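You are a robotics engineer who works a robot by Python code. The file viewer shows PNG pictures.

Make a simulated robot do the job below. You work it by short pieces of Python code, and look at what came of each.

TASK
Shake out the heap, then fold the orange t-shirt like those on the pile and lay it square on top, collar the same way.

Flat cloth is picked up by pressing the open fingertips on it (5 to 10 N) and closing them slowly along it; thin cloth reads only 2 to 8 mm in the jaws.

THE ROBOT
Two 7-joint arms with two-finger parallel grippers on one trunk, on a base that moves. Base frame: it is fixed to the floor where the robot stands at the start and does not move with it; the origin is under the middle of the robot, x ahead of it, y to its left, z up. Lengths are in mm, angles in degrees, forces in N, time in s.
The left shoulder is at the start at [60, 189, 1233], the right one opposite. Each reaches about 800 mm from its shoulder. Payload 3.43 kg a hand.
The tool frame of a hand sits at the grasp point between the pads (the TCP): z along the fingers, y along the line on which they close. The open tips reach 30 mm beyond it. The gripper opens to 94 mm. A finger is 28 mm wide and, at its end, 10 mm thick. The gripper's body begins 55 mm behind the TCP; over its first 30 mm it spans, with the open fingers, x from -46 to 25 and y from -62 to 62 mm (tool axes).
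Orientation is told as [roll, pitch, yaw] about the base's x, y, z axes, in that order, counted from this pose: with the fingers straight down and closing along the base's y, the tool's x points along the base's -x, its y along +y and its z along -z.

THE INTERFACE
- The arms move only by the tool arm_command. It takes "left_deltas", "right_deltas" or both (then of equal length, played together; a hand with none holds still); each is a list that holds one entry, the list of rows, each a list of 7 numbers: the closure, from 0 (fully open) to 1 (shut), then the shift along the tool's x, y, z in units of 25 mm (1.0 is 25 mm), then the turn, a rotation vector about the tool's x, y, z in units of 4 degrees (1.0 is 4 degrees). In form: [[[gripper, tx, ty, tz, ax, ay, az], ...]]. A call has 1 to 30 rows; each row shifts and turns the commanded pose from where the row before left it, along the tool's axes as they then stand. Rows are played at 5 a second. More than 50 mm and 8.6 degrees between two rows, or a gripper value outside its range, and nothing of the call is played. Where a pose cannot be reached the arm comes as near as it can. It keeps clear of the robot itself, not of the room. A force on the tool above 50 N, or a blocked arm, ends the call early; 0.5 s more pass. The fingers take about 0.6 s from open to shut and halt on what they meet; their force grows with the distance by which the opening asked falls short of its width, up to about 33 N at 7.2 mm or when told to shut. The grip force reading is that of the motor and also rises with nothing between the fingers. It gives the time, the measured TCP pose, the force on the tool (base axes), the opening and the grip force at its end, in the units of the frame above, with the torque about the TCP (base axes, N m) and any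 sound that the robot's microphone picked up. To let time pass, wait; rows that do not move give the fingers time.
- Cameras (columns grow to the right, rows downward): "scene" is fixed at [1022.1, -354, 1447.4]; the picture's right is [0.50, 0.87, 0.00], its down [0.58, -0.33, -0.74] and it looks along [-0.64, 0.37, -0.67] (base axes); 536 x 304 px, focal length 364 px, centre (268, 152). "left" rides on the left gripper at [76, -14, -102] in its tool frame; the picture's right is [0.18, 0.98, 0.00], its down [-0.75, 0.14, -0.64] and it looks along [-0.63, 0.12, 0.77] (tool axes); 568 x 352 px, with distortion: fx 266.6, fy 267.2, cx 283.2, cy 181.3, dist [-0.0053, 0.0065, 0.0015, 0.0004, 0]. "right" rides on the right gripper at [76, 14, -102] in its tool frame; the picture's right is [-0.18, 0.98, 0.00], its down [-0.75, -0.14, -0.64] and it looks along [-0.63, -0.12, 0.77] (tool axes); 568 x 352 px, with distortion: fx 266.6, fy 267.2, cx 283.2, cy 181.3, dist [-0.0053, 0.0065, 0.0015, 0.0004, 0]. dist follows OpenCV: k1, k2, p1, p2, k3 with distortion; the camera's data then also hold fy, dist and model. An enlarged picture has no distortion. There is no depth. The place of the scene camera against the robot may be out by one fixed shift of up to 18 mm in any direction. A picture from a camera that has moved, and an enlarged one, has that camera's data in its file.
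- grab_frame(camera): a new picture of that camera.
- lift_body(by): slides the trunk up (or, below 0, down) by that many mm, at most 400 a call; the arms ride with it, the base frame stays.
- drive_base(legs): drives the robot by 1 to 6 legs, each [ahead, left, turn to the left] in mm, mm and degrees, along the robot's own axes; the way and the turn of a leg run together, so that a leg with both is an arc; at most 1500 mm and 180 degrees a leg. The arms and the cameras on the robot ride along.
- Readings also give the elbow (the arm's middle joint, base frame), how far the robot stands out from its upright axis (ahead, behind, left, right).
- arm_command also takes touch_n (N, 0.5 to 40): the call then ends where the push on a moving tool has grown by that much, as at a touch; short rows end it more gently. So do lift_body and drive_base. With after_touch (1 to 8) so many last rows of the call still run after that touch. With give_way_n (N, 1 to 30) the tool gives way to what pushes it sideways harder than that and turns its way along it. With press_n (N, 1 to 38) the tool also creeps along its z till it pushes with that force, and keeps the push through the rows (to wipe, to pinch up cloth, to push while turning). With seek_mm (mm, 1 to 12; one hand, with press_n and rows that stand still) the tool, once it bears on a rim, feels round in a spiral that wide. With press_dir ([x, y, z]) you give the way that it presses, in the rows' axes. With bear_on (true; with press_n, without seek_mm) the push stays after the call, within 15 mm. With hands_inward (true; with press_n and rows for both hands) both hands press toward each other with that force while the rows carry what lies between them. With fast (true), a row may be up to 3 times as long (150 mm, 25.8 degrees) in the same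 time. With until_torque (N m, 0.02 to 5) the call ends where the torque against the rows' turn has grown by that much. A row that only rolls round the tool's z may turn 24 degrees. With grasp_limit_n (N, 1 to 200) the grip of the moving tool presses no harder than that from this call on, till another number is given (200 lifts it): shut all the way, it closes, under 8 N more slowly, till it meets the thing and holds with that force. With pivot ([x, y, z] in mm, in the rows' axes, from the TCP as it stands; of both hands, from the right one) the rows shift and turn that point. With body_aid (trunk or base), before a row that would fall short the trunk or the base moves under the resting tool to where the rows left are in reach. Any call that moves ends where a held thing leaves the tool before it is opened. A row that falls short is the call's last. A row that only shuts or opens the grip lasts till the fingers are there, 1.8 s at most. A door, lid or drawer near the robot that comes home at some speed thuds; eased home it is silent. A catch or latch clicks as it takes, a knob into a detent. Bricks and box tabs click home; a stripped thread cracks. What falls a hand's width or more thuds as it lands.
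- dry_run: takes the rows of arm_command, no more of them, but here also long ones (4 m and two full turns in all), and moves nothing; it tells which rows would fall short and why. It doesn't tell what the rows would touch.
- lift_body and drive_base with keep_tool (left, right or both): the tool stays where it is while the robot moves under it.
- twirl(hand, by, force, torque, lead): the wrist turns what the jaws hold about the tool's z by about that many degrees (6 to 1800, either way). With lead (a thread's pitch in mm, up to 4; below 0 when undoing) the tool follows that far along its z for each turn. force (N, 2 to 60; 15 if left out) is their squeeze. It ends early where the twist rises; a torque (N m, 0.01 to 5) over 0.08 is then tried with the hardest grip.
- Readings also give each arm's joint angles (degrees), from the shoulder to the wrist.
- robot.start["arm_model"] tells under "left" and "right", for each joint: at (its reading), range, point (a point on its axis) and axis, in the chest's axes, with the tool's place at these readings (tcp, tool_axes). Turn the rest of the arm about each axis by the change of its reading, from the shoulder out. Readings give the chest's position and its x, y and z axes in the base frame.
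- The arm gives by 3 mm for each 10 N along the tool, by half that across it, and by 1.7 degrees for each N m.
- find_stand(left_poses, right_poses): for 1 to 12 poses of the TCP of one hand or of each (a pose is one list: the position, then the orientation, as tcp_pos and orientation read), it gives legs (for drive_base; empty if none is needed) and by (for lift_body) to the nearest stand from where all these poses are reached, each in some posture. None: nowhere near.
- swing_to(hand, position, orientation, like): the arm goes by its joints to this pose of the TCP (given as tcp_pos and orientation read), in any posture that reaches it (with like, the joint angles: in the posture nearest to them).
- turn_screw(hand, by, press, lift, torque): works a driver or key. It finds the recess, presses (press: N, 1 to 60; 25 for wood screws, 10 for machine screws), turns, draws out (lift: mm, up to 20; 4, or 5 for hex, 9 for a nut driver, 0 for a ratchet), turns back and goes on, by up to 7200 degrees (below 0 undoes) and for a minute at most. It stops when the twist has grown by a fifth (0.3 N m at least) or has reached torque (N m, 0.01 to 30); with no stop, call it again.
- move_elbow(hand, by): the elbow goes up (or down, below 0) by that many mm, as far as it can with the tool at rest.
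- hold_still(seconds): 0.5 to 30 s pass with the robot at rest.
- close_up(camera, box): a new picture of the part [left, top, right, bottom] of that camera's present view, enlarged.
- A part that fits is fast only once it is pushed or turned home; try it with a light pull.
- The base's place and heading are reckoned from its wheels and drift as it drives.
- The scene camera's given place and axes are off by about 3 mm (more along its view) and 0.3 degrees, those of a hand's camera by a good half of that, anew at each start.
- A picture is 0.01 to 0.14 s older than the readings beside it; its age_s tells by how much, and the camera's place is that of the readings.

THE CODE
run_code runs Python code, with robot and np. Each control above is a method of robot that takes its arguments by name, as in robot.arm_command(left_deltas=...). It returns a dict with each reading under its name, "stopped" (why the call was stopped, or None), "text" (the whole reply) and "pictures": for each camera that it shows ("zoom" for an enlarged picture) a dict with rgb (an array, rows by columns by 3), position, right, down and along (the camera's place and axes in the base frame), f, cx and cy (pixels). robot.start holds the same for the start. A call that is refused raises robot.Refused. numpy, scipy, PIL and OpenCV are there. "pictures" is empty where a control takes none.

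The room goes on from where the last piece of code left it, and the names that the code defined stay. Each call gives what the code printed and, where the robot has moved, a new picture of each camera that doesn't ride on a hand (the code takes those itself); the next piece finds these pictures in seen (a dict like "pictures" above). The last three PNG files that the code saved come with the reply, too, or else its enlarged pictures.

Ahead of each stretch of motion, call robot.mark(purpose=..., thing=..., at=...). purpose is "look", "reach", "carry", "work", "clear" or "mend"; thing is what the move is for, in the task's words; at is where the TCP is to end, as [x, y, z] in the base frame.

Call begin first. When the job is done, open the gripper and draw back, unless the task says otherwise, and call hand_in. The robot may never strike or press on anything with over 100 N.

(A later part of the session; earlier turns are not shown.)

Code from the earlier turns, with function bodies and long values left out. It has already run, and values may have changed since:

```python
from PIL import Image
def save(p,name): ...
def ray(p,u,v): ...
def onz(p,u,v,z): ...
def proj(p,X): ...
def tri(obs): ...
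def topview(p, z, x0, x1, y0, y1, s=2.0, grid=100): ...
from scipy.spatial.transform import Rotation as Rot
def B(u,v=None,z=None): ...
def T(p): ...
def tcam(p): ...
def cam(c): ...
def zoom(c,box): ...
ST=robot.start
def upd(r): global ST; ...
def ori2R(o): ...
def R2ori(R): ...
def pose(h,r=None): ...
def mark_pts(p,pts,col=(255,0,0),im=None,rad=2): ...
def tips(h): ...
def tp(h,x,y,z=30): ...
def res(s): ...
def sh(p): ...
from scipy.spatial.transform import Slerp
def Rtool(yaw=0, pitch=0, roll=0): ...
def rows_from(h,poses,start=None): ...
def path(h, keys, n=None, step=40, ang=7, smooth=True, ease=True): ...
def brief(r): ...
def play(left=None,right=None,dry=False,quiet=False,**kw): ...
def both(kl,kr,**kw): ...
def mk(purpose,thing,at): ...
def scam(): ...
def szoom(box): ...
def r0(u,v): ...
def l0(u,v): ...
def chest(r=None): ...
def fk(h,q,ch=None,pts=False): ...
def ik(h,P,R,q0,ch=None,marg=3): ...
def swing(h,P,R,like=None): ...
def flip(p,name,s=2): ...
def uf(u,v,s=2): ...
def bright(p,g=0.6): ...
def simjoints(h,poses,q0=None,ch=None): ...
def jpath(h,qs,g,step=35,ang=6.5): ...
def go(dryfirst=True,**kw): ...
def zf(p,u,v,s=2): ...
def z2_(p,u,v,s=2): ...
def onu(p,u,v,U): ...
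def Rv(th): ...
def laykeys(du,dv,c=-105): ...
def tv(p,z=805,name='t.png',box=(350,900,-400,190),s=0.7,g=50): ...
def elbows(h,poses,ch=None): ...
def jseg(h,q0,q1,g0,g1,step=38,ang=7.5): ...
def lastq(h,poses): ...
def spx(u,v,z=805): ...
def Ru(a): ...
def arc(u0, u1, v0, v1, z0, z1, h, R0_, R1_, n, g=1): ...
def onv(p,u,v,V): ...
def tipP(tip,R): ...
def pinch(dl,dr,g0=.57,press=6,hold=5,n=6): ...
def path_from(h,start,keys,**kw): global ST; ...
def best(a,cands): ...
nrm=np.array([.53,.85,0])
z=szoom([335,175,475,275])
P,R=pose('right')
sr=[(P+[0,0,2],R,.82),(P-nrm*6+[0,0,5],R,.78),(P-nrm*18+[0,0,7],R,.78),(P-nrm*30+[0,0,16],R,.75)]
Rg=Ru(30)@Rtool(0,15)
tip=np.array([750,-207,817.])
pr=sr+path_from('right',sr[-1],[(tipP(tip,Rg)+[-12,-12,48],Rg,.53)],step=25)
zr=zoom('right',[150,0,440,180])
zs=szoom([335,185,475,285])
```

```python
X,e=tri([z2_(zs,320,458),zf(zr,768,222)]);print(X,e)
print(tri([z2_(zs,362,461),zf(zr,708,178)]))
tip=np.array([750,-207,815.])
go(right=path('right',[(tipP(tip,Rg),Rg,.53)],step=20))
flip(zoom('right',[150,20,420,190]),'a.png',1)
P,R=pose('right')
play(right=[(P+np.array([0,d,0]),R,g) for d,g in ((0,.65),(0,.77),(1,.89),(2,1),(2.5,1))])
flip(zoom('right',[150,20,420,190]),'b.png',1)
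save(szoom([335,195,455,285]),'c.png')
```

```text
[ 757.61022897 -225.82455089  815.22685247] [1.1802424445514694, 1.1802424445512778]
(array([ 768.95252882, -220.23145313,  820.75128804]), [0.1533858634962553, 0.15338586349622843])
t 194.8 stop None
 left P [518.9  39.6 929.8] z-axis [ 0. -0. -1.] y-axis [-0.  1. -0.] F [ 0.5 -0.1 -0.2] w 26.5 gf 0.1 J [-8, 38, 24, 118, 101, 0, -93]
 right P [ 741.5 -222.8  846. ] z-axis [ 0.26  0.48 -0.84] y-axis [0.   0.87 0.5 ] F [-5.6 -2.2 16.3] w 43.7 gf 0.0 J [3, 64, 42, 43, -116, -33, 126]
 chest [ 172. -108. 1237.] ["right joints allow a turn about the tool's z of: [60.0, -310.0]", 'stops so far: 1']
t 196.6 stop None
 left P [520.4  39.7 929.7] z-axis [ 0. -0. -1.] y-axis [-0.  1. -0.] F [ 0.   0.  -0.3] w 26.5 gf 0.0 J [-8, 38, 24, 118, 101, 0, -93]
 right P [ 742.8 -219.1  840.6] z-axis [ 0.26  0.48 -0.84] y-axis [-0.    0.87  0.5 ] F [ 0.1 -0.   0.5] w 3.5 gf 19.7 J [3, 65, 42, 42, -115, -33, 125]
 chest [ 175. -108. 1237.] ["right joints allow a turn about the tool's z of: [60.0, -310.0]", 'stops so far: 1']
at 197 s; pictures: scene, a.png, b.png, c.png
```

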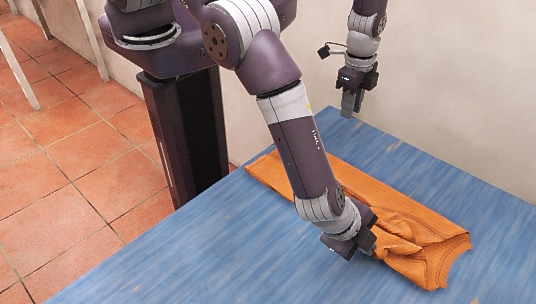

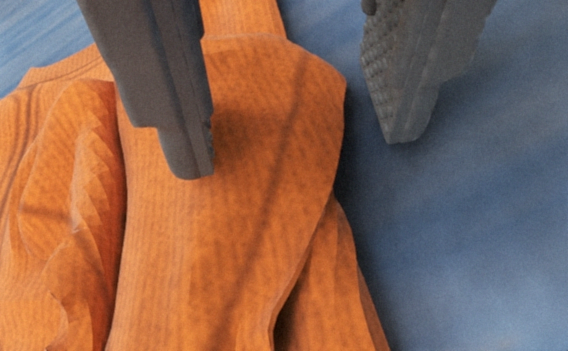

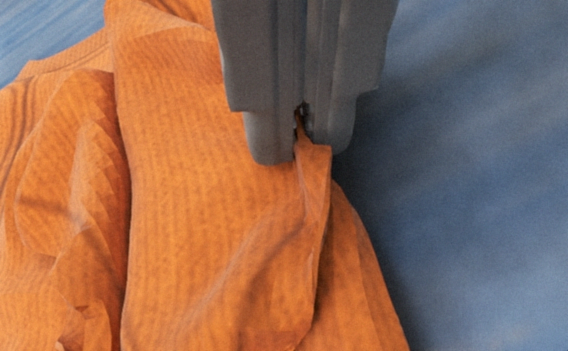

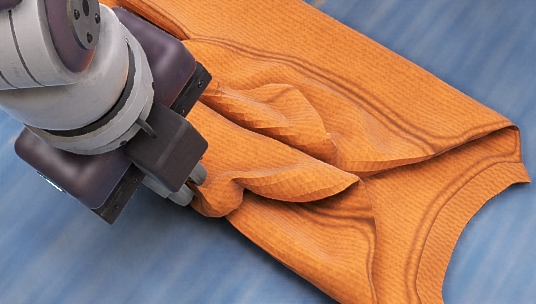

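```python
P,R=pose('right');t0=P+30*R[:,2]
for R1 in (Ru(-25)@Rtool(0,24),Ru(-12)@Rtool(0,30),Ru(0)@Rtool(0,35)):
    a=arc(t0[0],752,t0[1],-86,t0[2]+3,838,48,R,R1,14)
    r=play(right=a,dry=True)
    if 'every row' in r['text']: break
print(R1.round(2))
mk('work','turn the right sleeve in',a[-1][0])
go(right=a)
flip(zoom('right',[130,0,460,205]),'a.png',1)
zs=szoom([335,185,475,295]);Image.fromarray(zs['rgb']).resize((1072,608),Image.LANCZOS).save('c.png')
```

```text
right hand would fall short: row 7, 8, 9, 10, 11, 12, 13, 14 (row 7: joint 7 at its end (1 is at the shoulder); short by 13.0 mm and 5.0 degrees; another posture of the arm reaches the last pose; with body_aid the robot looks for a place from which the rows are in reach)
every row is in reach
[[-0.87  0.    0.5 ]
 [-0.1   0.98 -0.18]
 [-0.49 -0.21 -0.85]]
t 199.9 stop None
 left P [520.4  40.4 929.4] z-axis [ 0. -0. -1.] y-axis [-0.  1. -0.] F [ 0.2 -0.1 -0.3] w 26.5 gf 0.2 J [-8, 38, 24, 118, 101, 0, -93]
 right P [737.3 -79.5 863.3] z-axis [ 0.5  -0.18 -0.85] y-axis [ 0.01  0.98 -0.21] F [-0.2 -0.1 -0.1] w 2.7 gf 32.8 J [-32, 85, -12, 80, -77, 26, 101]
 chest [ 175. -107. 1237.] ["right joints allow a turn about the tool's z of: [70.0, -270.0]", 'stops so far: 1']
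at 200 s; pictures: scene, a.png, c.png
```

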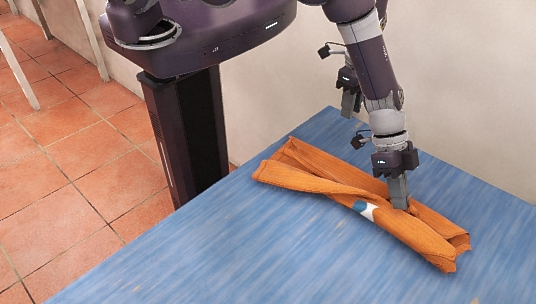

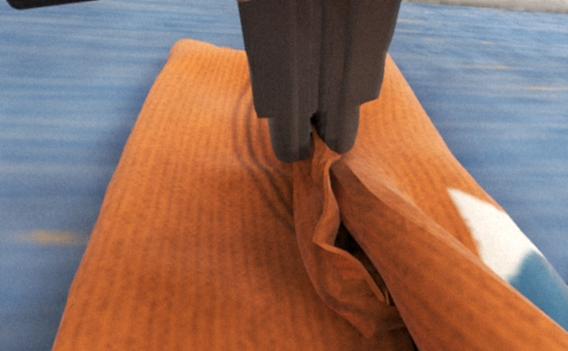

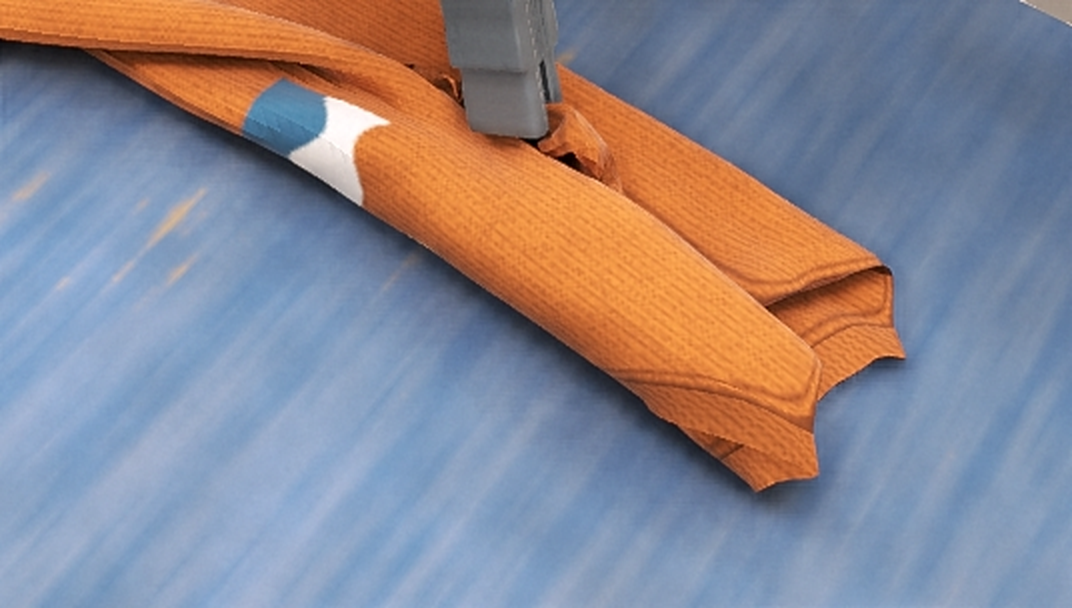

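```python
P1,R1_=pose('right');t1=P1+30*R1_[:,2]
back=arc(t1[0],750,t1[1],-208,t1[2],819,40,R1_,Ru(12)@Rtool(0,18),12)
mk('mend','lay the right side of the t-shirt back',back[-1][0])
go(right=back)
zs=szoom([190,90,500,304]);tv(zs,812,'t.png',(350,920,-330,100),0.7)
flip(zoom('right',[130,0,460,205]),'a.png',1)
z=szoom([335,185,475,295]);Image.fromarray(z['rgb']).resize((1072,608),Image.LANCZOS).save('c.png')
```

```text
t 203.2 stop None
 left P [520.5  39.8 929.4] z-axis [ 0. -0. -1.] y-axis [-0.  1. -0.] F [ 0.2  0.  -0.2] w 26.5 gf 0.1 J [-8, 38, 24, 118, 101, 0, -93]
 right P [ 741.3 -214.8  846.8] z-axis [ 0.31  0.2  -0.93] y-axis [-0.    0.98  0.21] F [ 0.1 -0.   0.4] w 2.7 gf 33.3 J [-5, 75, 2, 82, -98, -10, 107]
 chest [ 175. -108. 1236.] ["right joints allow a turn about the tool's z of: [70.0, -340.0]", 'stops so far: 1']
at 203 s; pictures: scene, t.png, a.png, c.png
```

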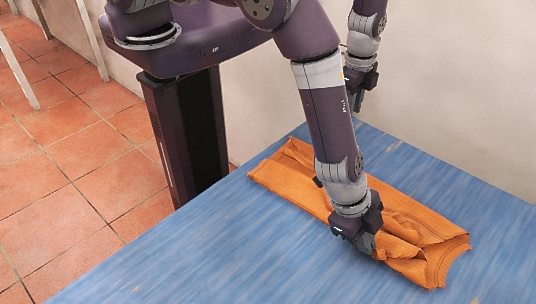

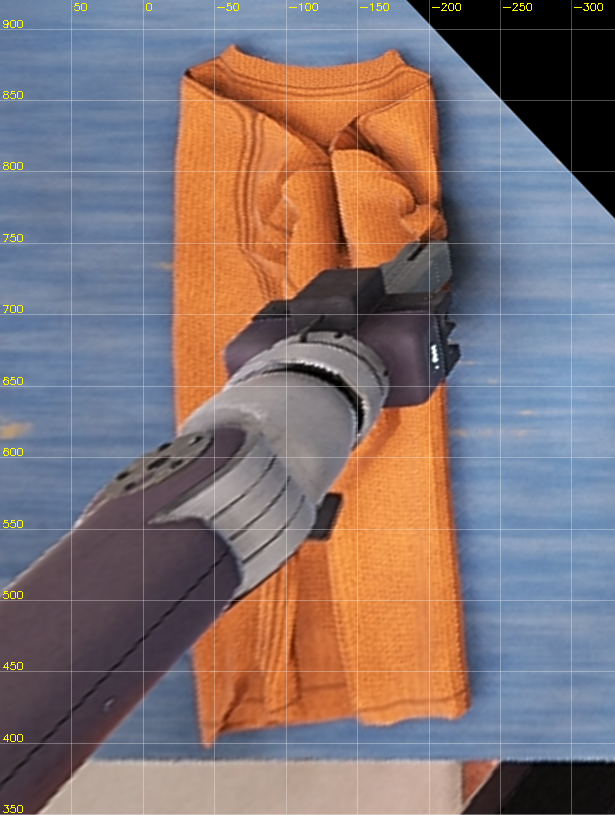

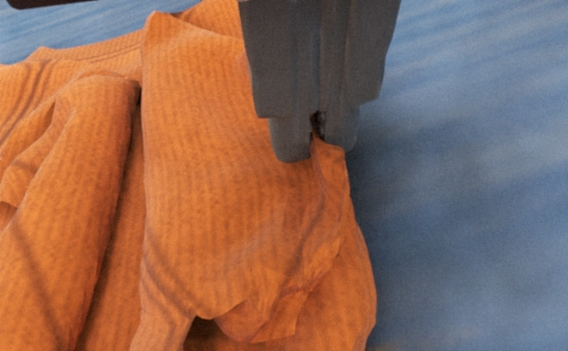

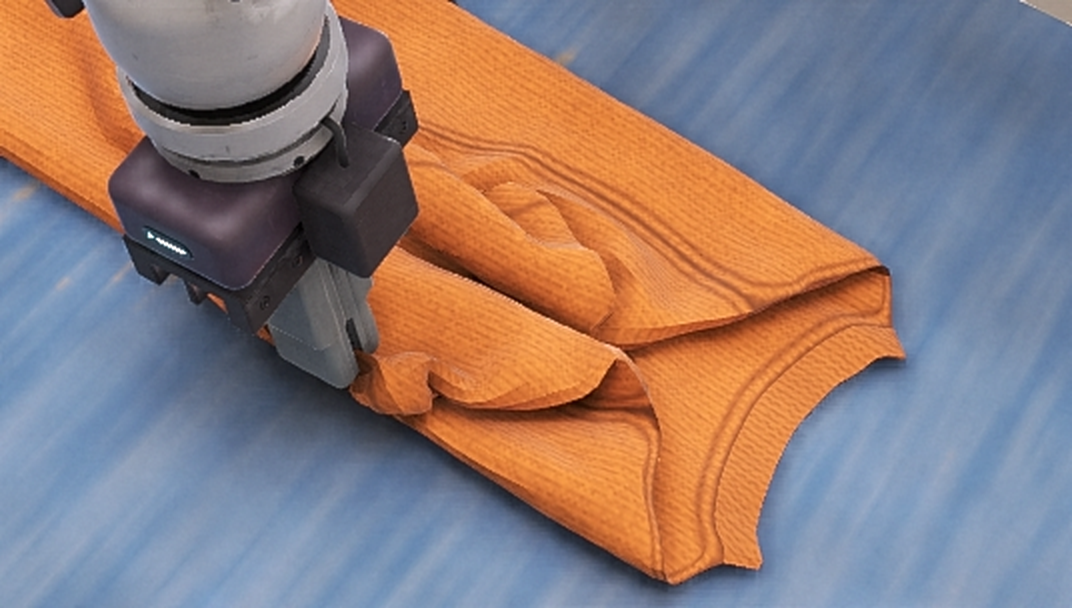

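```python
P,R=pose('right')
mk('mend','right sleeve of the t-shirt',P+[-4,-2,22])
go(right=[(P+[0,0,1],R,.85),(P+[0,0,3],R,.72),(P+[-1,0,8],R,.68),(P+[-3,-1,16],R,.68),(P+[-4,-2,22],R,.68)])
zr=zoom('right',[150,0,440,180]);flip(zr,'a.png',2)
zs=szoom([330,215,440,290]);Image.fromarray(zs['rgb']).resize((1072,608),Image.LANCZOS).save('c.png')
```

```text
t 204.9 stop None
 left P [520.5  39.8 929.4] z-axis [ 0. -0. -1.] y-axis [-0.  1. -0.] F [ 0.1 -0.  -0.2] w 26.5 gf 0.1 J [-8, 38, 24, 118, 101, 0, -93]
 right P [ 737.4 -216.9  868.8] z-axis [ 0.31  0.2  -0.93] y-axis [-0.    0.98  0.21] F [0.2 0.  0.1] w 30.0 gf 0.1 J [-5, 71, 1, 86, -99, -10, 108]
 chest [ 175. -108. 1236.] ["right joints allow a turn about the tool's z of: [70.0, -340.0]", 'stops so far: 1']
at 205 s; pictures: scene, a.png, c.png
```

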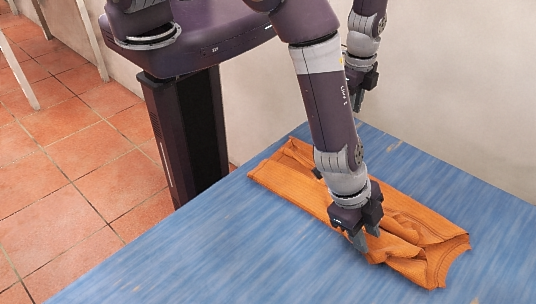

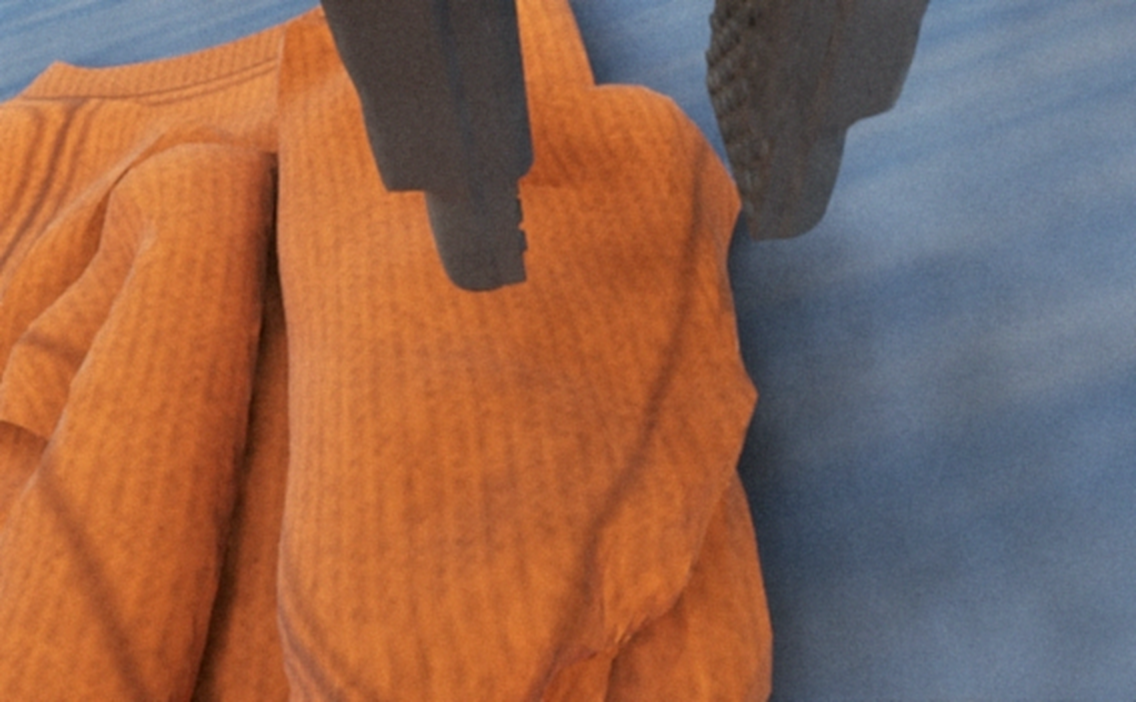

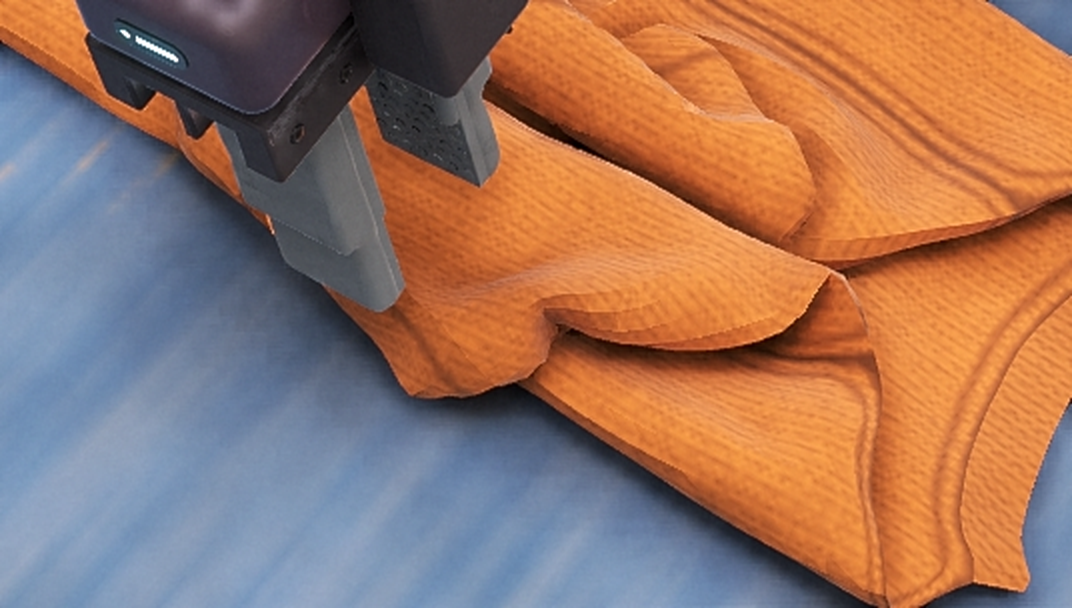

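```python
L=cam('left');zl=zoom('left',[0,70,150,190]);flip(bright(zl,.9),'a.png',2)
Rr=cam('right');zr2=zoom('right',[190,0,350,99]);flip(zr2,'b.png',2)
for uv in [(741,205),(757,395),(690,575),(620,650),(600,520),(772,640)]:
    print(uv,[onz(*zf(zr,*uv),z).round()[:2].tolist() for z in (810,820,830)])
print(tri([z2_(zs,412,396),zf(zr,741,205)]),tri([z2_(zs,466,396),zf(zr,692,135)]))
print(tri([z2_(zs,522,381),zf(zr,595,85)]),tri([z2_(zs,555,325),zf(zr,530,180)]))
```

```text
(741, 205) [[762.0, -230.0], [753.0, -229.0], [743.0, -228.0]]
(757, 395) [[726.0, -222.0], [719.0, -221.0], [712.0, -221.0]]
(690, 575) [[704.0, -206.0], [699.0, -207.0], [694.0, -208.0]]
(620, 650) [[698.0, -195.0], [693.0, -197.0], [689.0, -199.0]]
(600, 520) [[715.0, -196.0], [709.0, -197.0], [703.0, -199.0]]
(772, 640) [[694.0, -214.0], [689.0, -214.0], [685.0, -214.0]]
(array([ 761.32493216, -229.21547575,  811.70496249]), [0.7371029771005726, 0.7371029771005637]) (array([ 772.24390074, -225.55767958,  820.28481466]), [0.13747444155131222, 0.13747444155119548])
(array([ 781.73370277, -214.5051263 ,  827.86403373]), [3.260271589970783, 3.2602715899708756]) (array([ 777.07986318, -194.37548198,  818.5504146 ]), [0.933121151236469, 0.9331211512363506])
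at 205 s; pictures: a.png, b.png
```

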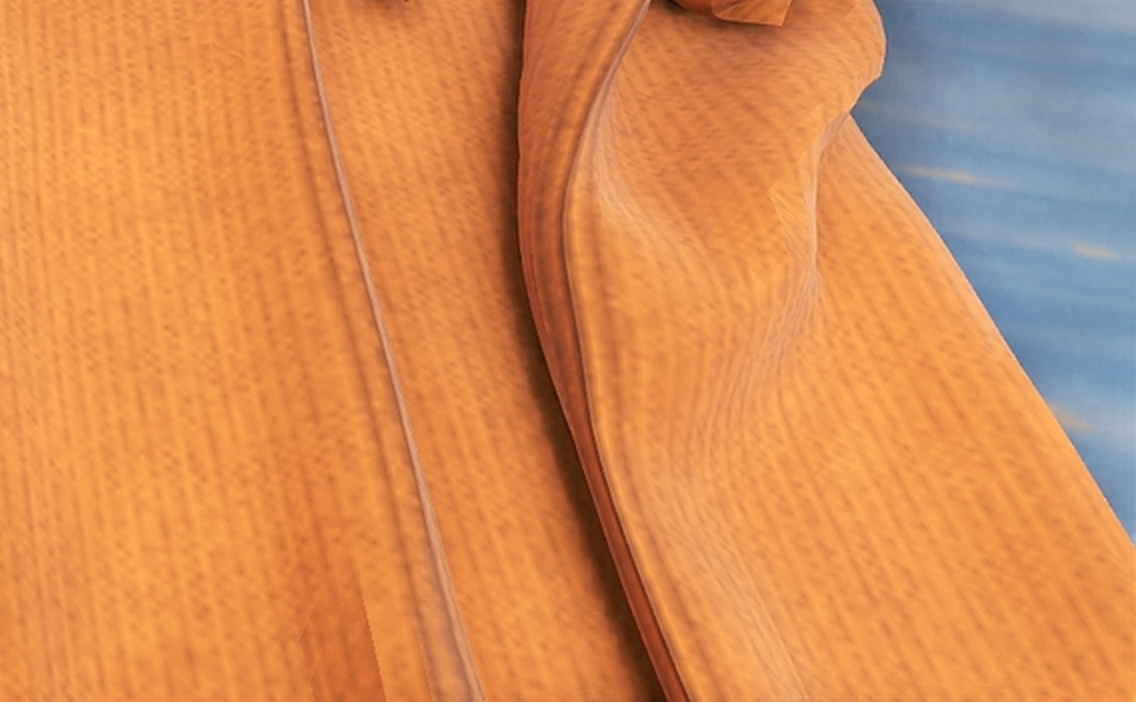

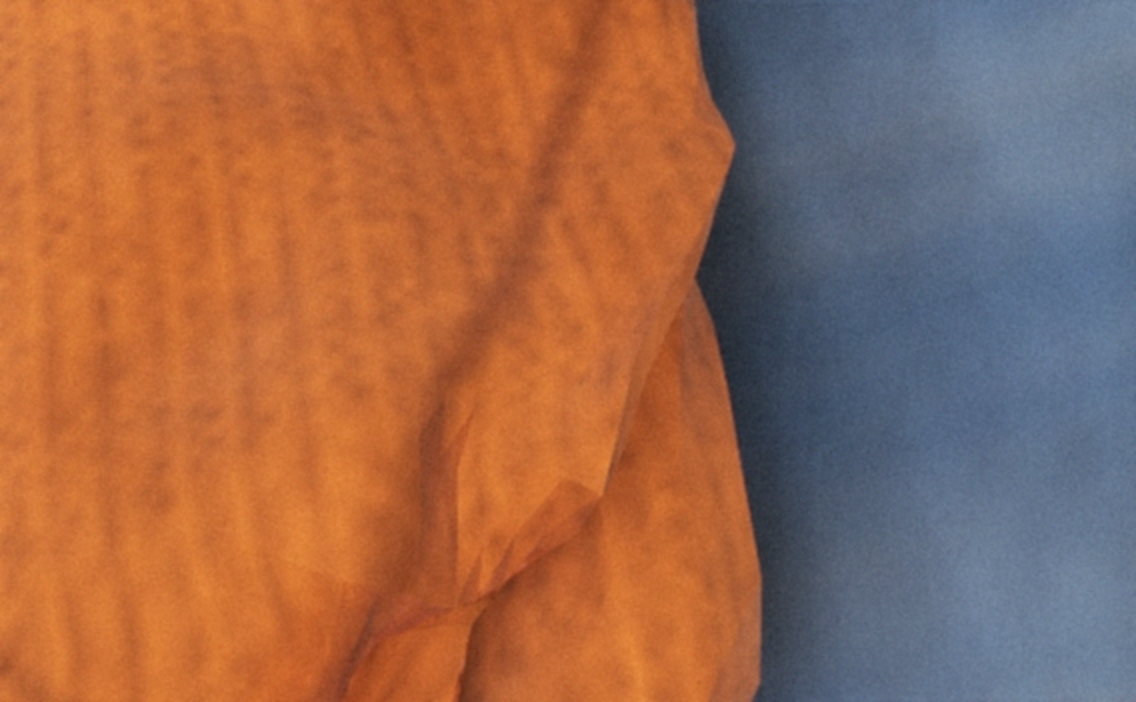

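```python
Rg=Ru(10)@Rtool(0,9);tip=np.array([763,-225,810.5])
mk('reach','right sleeve of the t-shirt',tipP(tip,Rg))
r=go(right=path('right',[(tipP(tip,Rg)+[0,0,20],Rg,.73),(tipP(tip,Rg),Rg,.73)],step=14))
flip(zoom('right',[150,20,420,190]),'a.png',1)
P,R=pose('right')
play(right=[(P+np.array([0,d,0]),R,g) for d,g in ((3,.82),(6,.91),(8.5,1),(9,1))])
if ST['right_grip_width']>1:
    P,R=pose('right')
    go(right=[(P+[0,2,8],R,1),(P+[0,8,20],R,1),(P+[0,16,32],R,1)])
flip(zoom('right',[150,0,440,180]),'b.png',1)
zs=szoom([330,205,450,290]);Image.fromarray(zs['rgb']).resize((1072,608),Image.LANCZOS).save('c.png')
```

```text
t 206.3 stop None
 left P [520.6  39.7 929.5] z-axis [ 0. -0. -1.] y-axis [-0.  1. -0.] F [ 0.2 -0.2 -0.3] w 26.5 gf 0.0 J [-8, 38, 24, 118, 101, 0, -93]
 right P [ 758.4 -230.5  839.9] z-axis [ 0.16  0.17 -0.97] y-axis [-0.    0.98  0.18] F [0.2 0.2 0.4] w 26.9 gf 0.0 J [-4, 87, -13, 74, -156, -23, 162]
 chest [ 175. -108. 1236.] ["right joints allow a turn about the tool's z of: [10.0, -330.0]", 'stops so far: 1']
t 207.3 stop None
 left P [520.6  39.7 929.5] z-axis [ 0. -0. -1.] y-axis [-0.  1. -0.] F [ 0.2 -0.1 -0.4] w 26.5 gf 0.0 J [-8, 38, 24, 118, 101, 0, -93]
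 right P [ 758.2 -221.3  840. ] z-axis [ 0.16  0.17 -0.97] y-axis [-0.    0.98  0.18] F [ 0.1 -0.1  0.4] w 2.3 gf 21.7 J [-4, 87, -13, 74, -156, -24, 164]
 chest [ 175. -108. 1236.] ["right joints allow a turn about the tool's z of: [0.0, -330.0]", 'stops so far: 1']
t 208.5 stop None
 left P [520.5  40.  929.4] z-axis [ 0. -0. -1.] y-axis [-0.  1. -0.] F [ 0.1 -0.1 -0.2] w 26.5 gf 0.0 J [-8, 38, 24, 118, 101, 0, -93]
 right P [ 757.9 -204.   871.8] z-axis [ 0.16  0.17 -0.97] y-axis [-0.    0.98  0.18] F [-0.   0.3 -0.1] w 2.3 gf 21.9 J [-6, 82, -13, 78, -158, -24, 168]
 chest [ 175. -108. 1236.] ["right joints allow a turn about the tool's z of: [0.0, -340.0]", 'stops so far: 1']
at 209 s; pictures: scene, a.png, b.png, c.png
```

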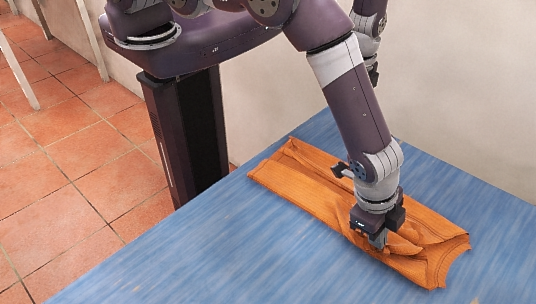

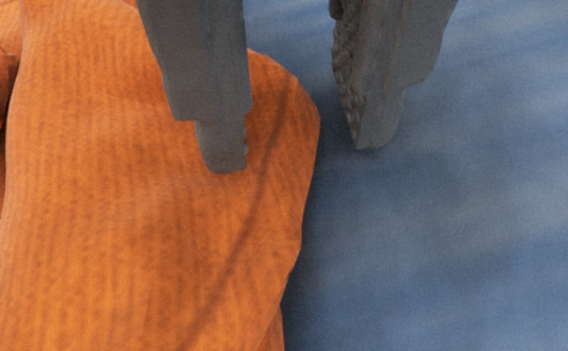

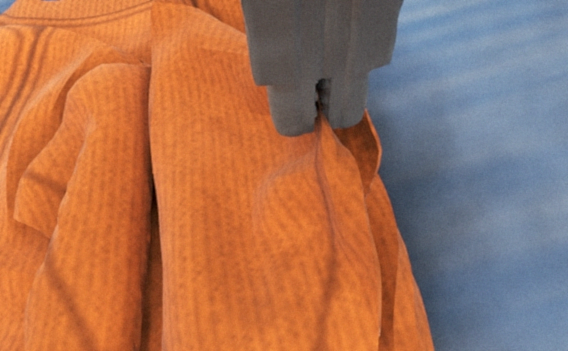

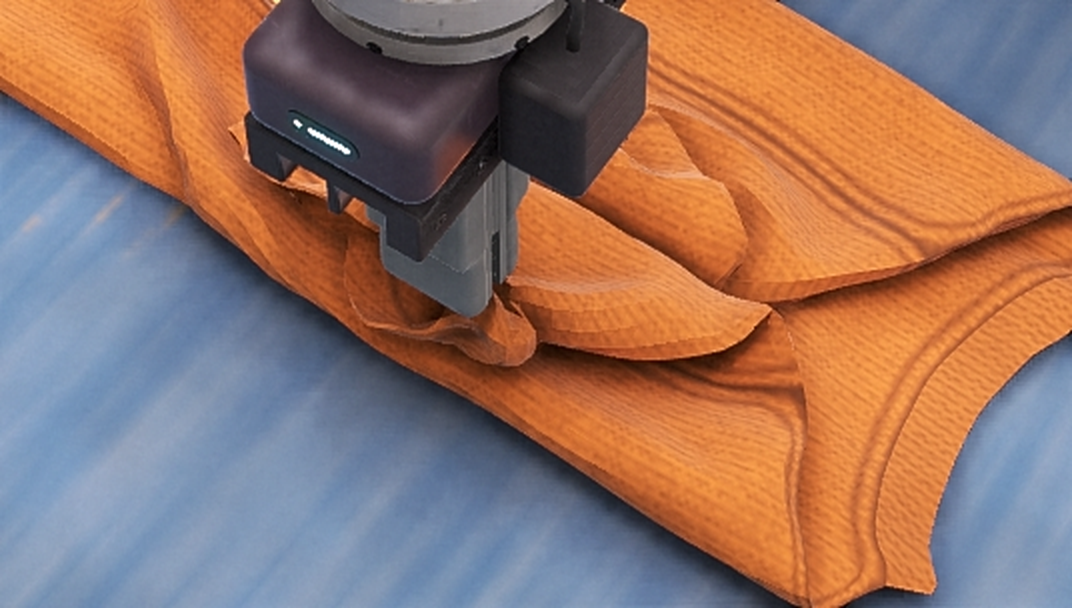

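```python
P,R=pose('right');t0=P+30*R[:,2];print(t0)
ok=False
for Rm,Re in [(Ru(8)@Rtool(0,32),Ru(-25)@Rtool(0,28)),(Ru(12)@Rtool(0,36),Ru(-18)@Rtool(0,32)),(Ru(12)@Rtool(0,36),Ru(-10)@Rtool(0,35)),(Ru(12)@Rtool(0,36),Ru(0)@Rtool(0,38))]:
    Rm2=Slerp([0,1],Rot.from_matrix([Rm,Re]))(.5).as_matrix()
    pr=path('right',[(tipP((765,-165,872),Rm),Rm,1),(tipP((766,-115,870),Rm2),Rm2,1),(tipP((766,-80,838),Re),Re,1)],step=16,ang=6)
    r=play(right=pr,dry=True)
    if 'every row' in r['text']: ok=True;break
if ok:
    mk('work','turn the right sleeve in',pr[-1][0]);go(right=pr)
    flip(zoom('right',[130,0,460,205]),'a.png',1)
    zs=szoom([335,185,475,295]);Image.fromarray(zs['rgb']).resize((1072,608),Image.LANCZOS).save('c.png')
```

```text
[ 762.69676299 -198.75653672  842.64684659]
every row is in reach
t 211.6 stop None
 left P [520.5  40.5 929.6] z-axis [ 0. -0. -1.] y-axis [-0.  1. -0.] F [ 0.2 -0.2 -0.4] w 26.5 gf 0.0 J [-8, 39, 22, 120, 101, 0, -93]
 right P [751.6 -68.4 861.8] z-axis [ 0.47 -0.38 -0.8 ] y-axis [-0.    0.9  -0.43] F [-0.2 -0.  -0.1] w 2.3 gf 22.2 J [-36, 78, 28, 26, -51, 48, 65]
 chest [ 175. -107. 1233.] ["right joints allow a turn about the tool's z of: [110.0, -240.0]", 'stops so far: 1']
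at 212 s; pictures: scene, a.png, c.png
```

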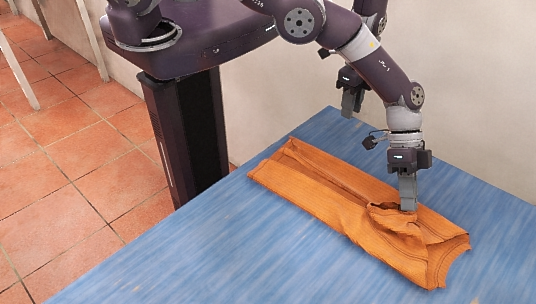

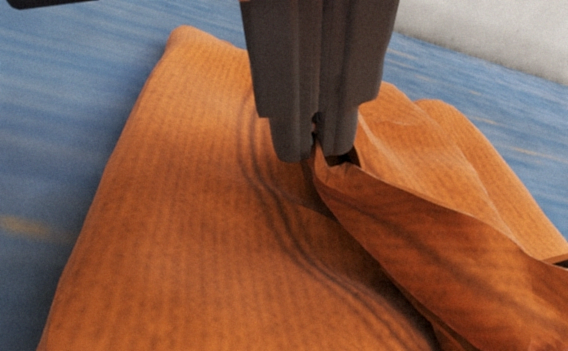

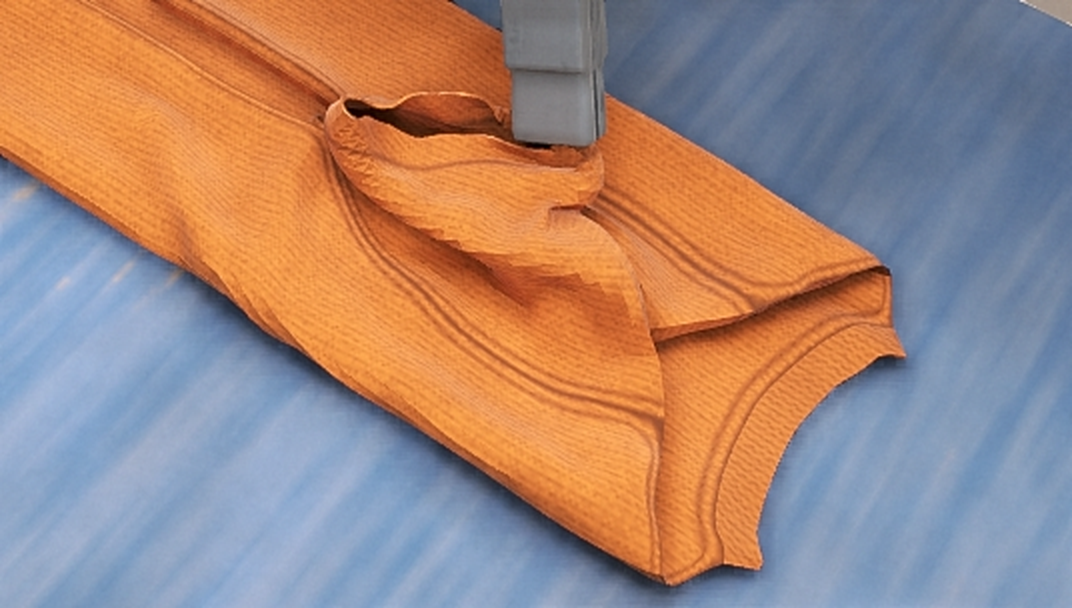

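```python
P,R=pose('right')
sr=[(P+[0,1,1],R,.86),(P+[0,8,2],R,.82),(P+[0,20,1],R,.82),(P+[-2,32,3],R,.82),(P+[-8,40,22],R,.75)]
RLh=Rtool(90,-6);RRh=Rtool(90,14)
ql,e1,e2=ik('left',np.array([455,-50,905.]),RLh,[-30,20,50,100,0,10,-60]);print(ql.round(),e1,e2)
qr,e1,e2=ik('right',np.array([455,-215,905.]),RRh,[-10,20,50,100,60,10,-140]);print(qr.round(),e1,e2)
qr2,e1,e2=ik('right',np.array([455,-215,905.]),RRh,[-10,20,50,100,-60,-10,-20]);print(qr2.round(),e1,e2)
pr=sr+path_from('right',sr[-1],[((700,-130,930),Rtool(15,12),.6),((580,-270,935),Rtool(55,8),.55),((455,-215,905),RRh,.55)],ang=7.5,step=40)
pl=jseg('left',ST['left_joint angles'],ql,.7,.55,ang=6)
pl=[pl[0][:0]+(pose('left')[0],pose('left')[1],.7)]*(len(pr)-len(pl))+pl
print(len(pr),simjoints('right',pr)[-1]);play(left=pl,right=pr,dry=True)
```

```text
[-26.  14.  67.  96.  91.   5.  25.] 0.0094343102969222 0.0068050771704300924
[  -8.    0.   85.   89.   75.   14. -156.] 0.009772102158140974 0.008735372482653221
[ -8.  21.  59. 107. -60. -16. -23.] 0.0014797541638142957 0.0010460894211978356
21 ([-8, -5, 92, 84, 63, 16, -144], np.float64(0.0), np.float64(0.0))
every row is in reach
at 212 s; pictures: scene
```

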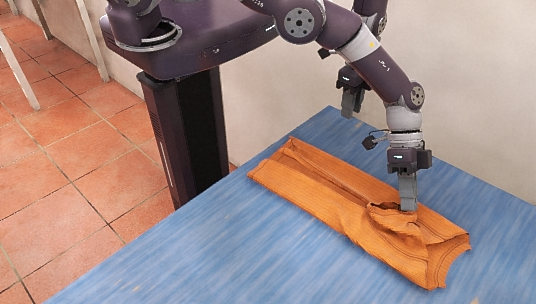

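```python
RLh=Rtool(-90,10);RRh=Rtool(90,10)
pr=sr+path_from('right',sr[-1],[((700,-130,930),Rtool(15,12),.6),((580,-275,935),Rtool(55,8),.55),((440,-215,895),RRh,.55)],ang=7.5,step=40)
pl=path('left',[((480,10,920),Rtool(-45,8),.6),((440,-50,895),RLh,.55)],ang=7)
pl=[(pose('left')[0],pose('left')[1],.7)]*(len(pr)-len(pl))+pl
print(simjoints('left',pl)[-1],max(e[0] for e in elbows('left',pl)))
mk('reach','hem corners of the t-shirt',(440,-215,895))
r=go(left=pl,right=pr)
if r:
    L=cam('left');Rr=cam('right')
    Image.fromarray(topview(L,810,370,520,-260,10,0.3,20)).save('a.png')
    Image.fromarray(topview(Rr,810,370,520,-260,10,0.3,20)).save('b.png')
    zs=szoom([220,110,500,304]);tv(zs,812,'t.png',(350,920,-330,100),0.7)
```

```text
([-25, 0, 89, 84, 71, 10, -136], np.float64(0.0), np.float64(0.0)) 83
t 216.9 stop None
 left P [439.2 -50.9 894.6] z-axis [ 0.   -0.17 -0.98] y-axis [ 1. -0.  0.] F [ 0.   0.1 -0.2] w 40.6 gf 0.1 J [-25, 0, 88, 84, 75, 9, -139]
 right P [ 439.8 -214.4  895.7] z-axis [-0.    0.17 -0.99] y-axis [-1.  0.  0.] F [0.1 0.2 0.1] w 40.6 gf 0.1 J [-13, -6, 94, 84, 62, 11, -139]
 chest [ 173. -108. 1234.] ["left joints allow a turn about the tool's z of: [50.0, -360.0]", "right joints allow a turn about the tool's z of: [360.0, -30.0]", 'stops so far: 1']
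at 217 s; pictures: scene, a.png, b.png, t.png
```

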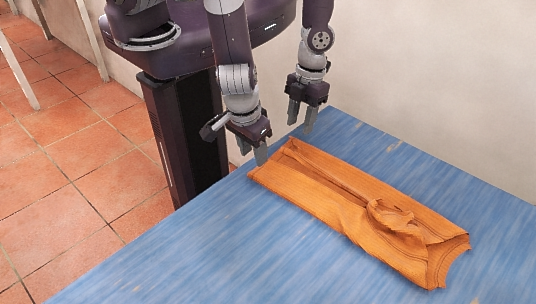

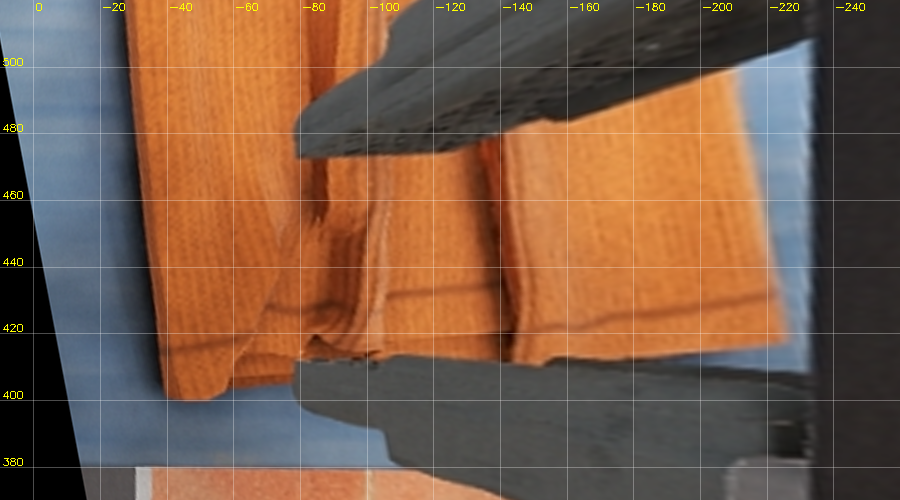

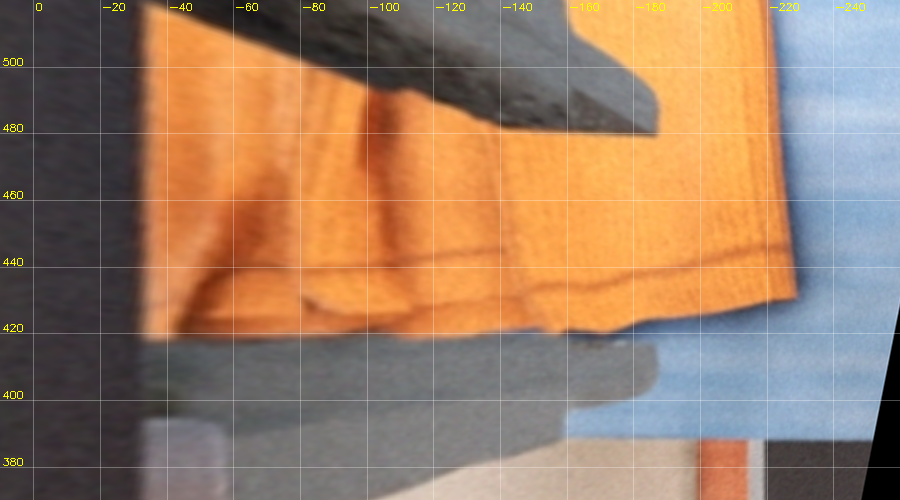

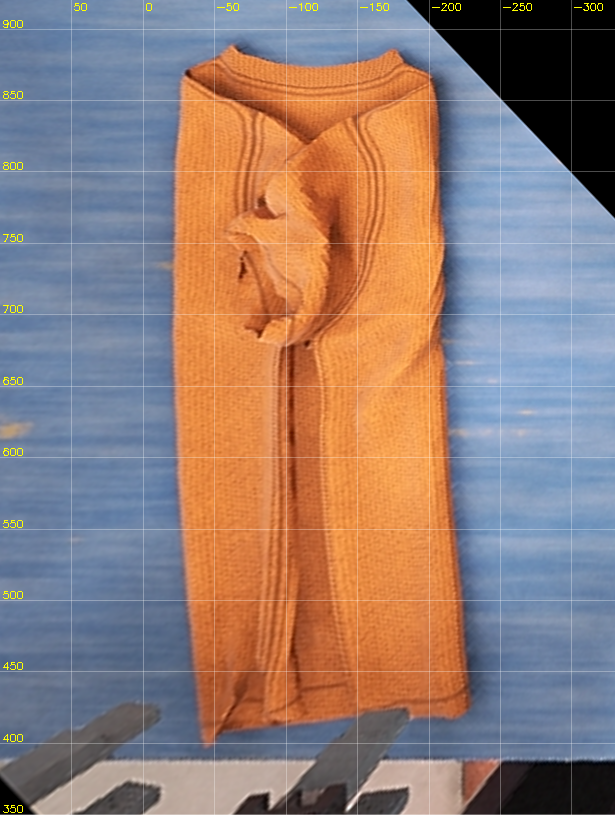

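```python
zs=szoom([345,180,455,250]);Image.fromarray(zs['rgb']).resize((1072,608),Image.LANCZOS).save('a.png')
flip(cam('left'),'b.png',2);flip(cam('right'),'c.png',2)
```

```text
at 217 s; pictures: a.png, b.png, c.png
```

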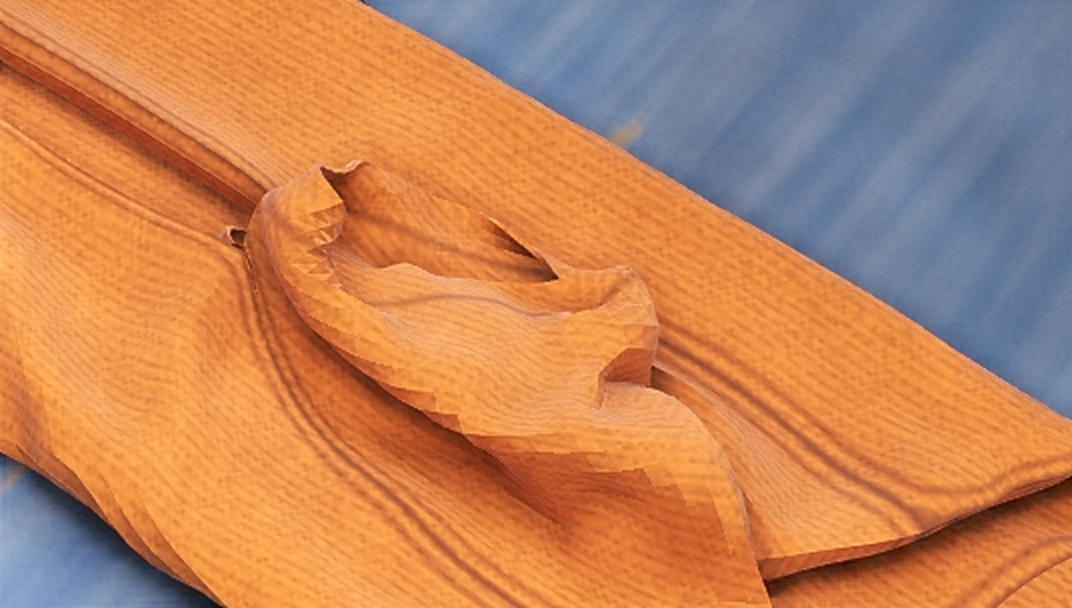

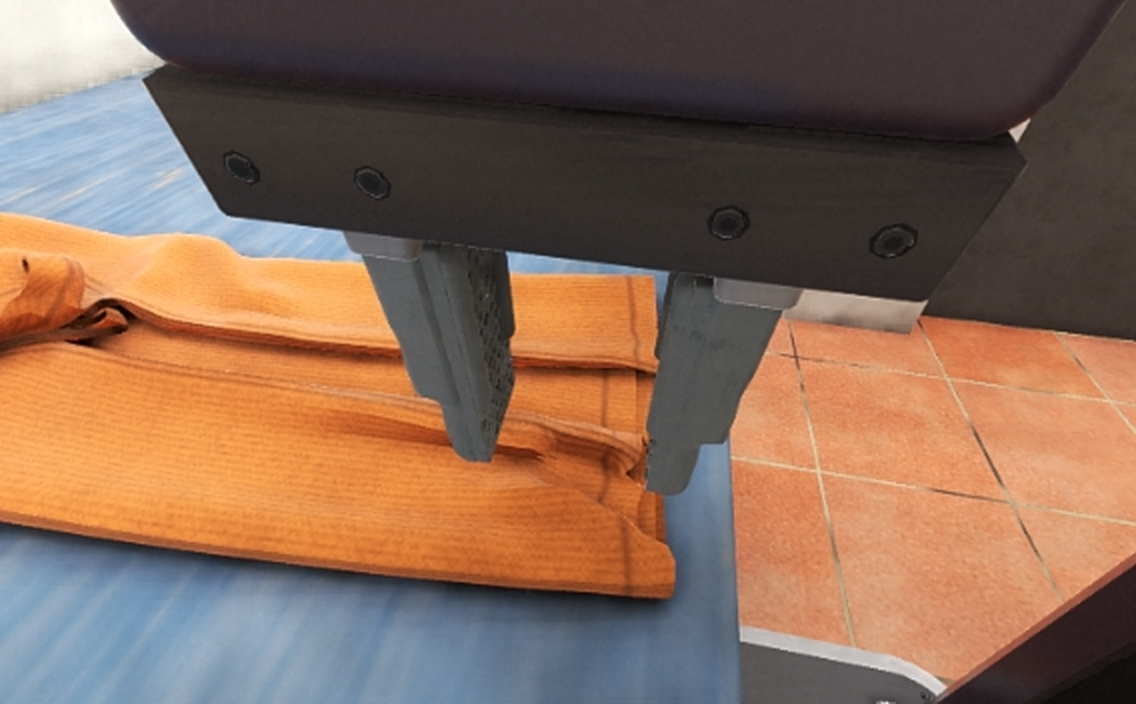

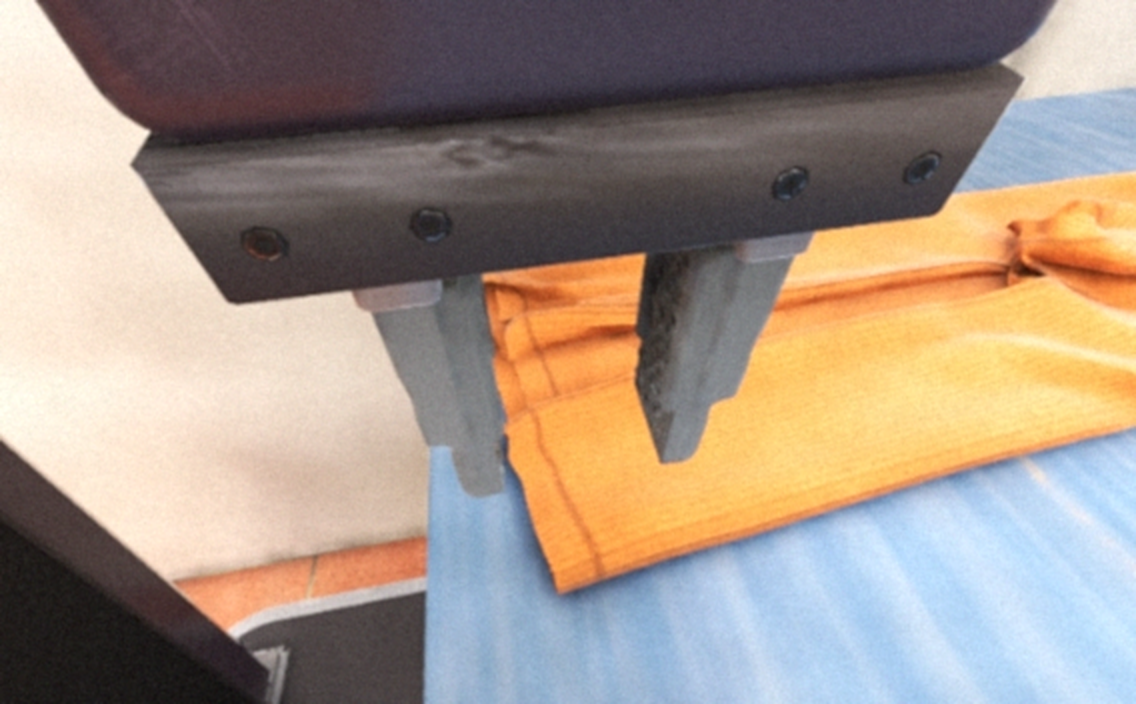

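```python
Rr=cam('right');L=cam('left')
print(tri([z2_(zs,322,168),zf(Rr,1010,224)]),tri([z2_(zs,405,265),zf(Rr,1078,201)]),tri([z2_(zs,628,268),zf(Rr,1128,203)]))
print(tri([z2_(zs,322,168),zf(L,68,258)]))
S=scam()
print('column',[onv(S,*uv,V).round() for uv,V in [((178,200),-170),((220,160),-50),((160,85),-170),((213,70),-50)]])
print(ST['stands out'])
```

```text
(array([ 693.06477681, -105.27110211,  841.90285178]), [1.6431441387940724, 1.6431441387940975]) (array([ 722.53157275, -114.67786394,  848.47148129]), [8.612852994332904, 8.612852994332888]) (array([765.30301751, -97.25622634, 847.62347168]), [5.512471961306385, 5.512471961306211])
(array([ 690.97312635, -120.57563328,  847.05670767]), [8.465244529134818, 8.465244529134962])
column [array([ -80., -170.,  269.]), array([ 82., -50., 521.]), array([  -9., -170.,  852.]), array([101., -50., 896.])]
[320.0, 260.0, 280.0, 270.0]
at 217 s; pictures: none, as the robot has not moved
```

```python
b=both([((520,30,930),Rtool(-45,8),.6),((660,50,940),Rtool(-10,12),.65)],[((560,-220,935),Rtool(45,10),.6),((725,-125,925),Rtool(0,18),.6)],ang=7.5)
print(simjoints('left',b['left'])[-1],simjoints('right',b['right'])[-1],max(e[0] for e in elbows('left',b['left'])))
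mk('mend','sleeves of the t-shirt',(725,-125,925))
r=go(**b)
if r:
    zr=zoom('right',[170,0,440,167]);flip(zr,'a.png',2)
    zl=zoom('left',[0,30,220,166]);flip(zl,'b.png',2)
    zs=szoom([345,180,455,250]);Image.fromarray(zs['rgb']).resize((1072,608),Image.LANCZOS).save('c.png')
```

```text
([-4, 60, -10, 114, 20, 4, -26], np.float64(0.0), np.float64(0.0)) ([-22, 71, -14, 94, 151, -13, -130], np.float64(0.0), np.float64(0.0)) 81
t 221.7 stop None
 left P [660.1  51.9 940.1] z-axis [ 0.21 -0.04 -0.98] y-axis [0.17 0.98 0.  ] F [-0.  -0.5  0.2] w 34.3 gf 0.0 J [-3, 62, -11, 115, 60, 2, -66]
 right P [ 725.  -125.3  925.1] z-axis [ 0.31  0.01 -0.95] y-axis [-0.    1.    0.01] F [-0.1  0.3  0. ] w 37.4 gf 0.1 J [-22, 77, -21, 97, 148, -12, -128]
 chest [ 175. -107. 1250.] ["left joints allow a turn about the tool's z of: [0.0, 0.0]", "right joints allow a turn about the tool's z of: [300.0, -40.0]", 'stops so far: 1']
at 222 s; pictures: scene, a.png, b.png, c.png
```

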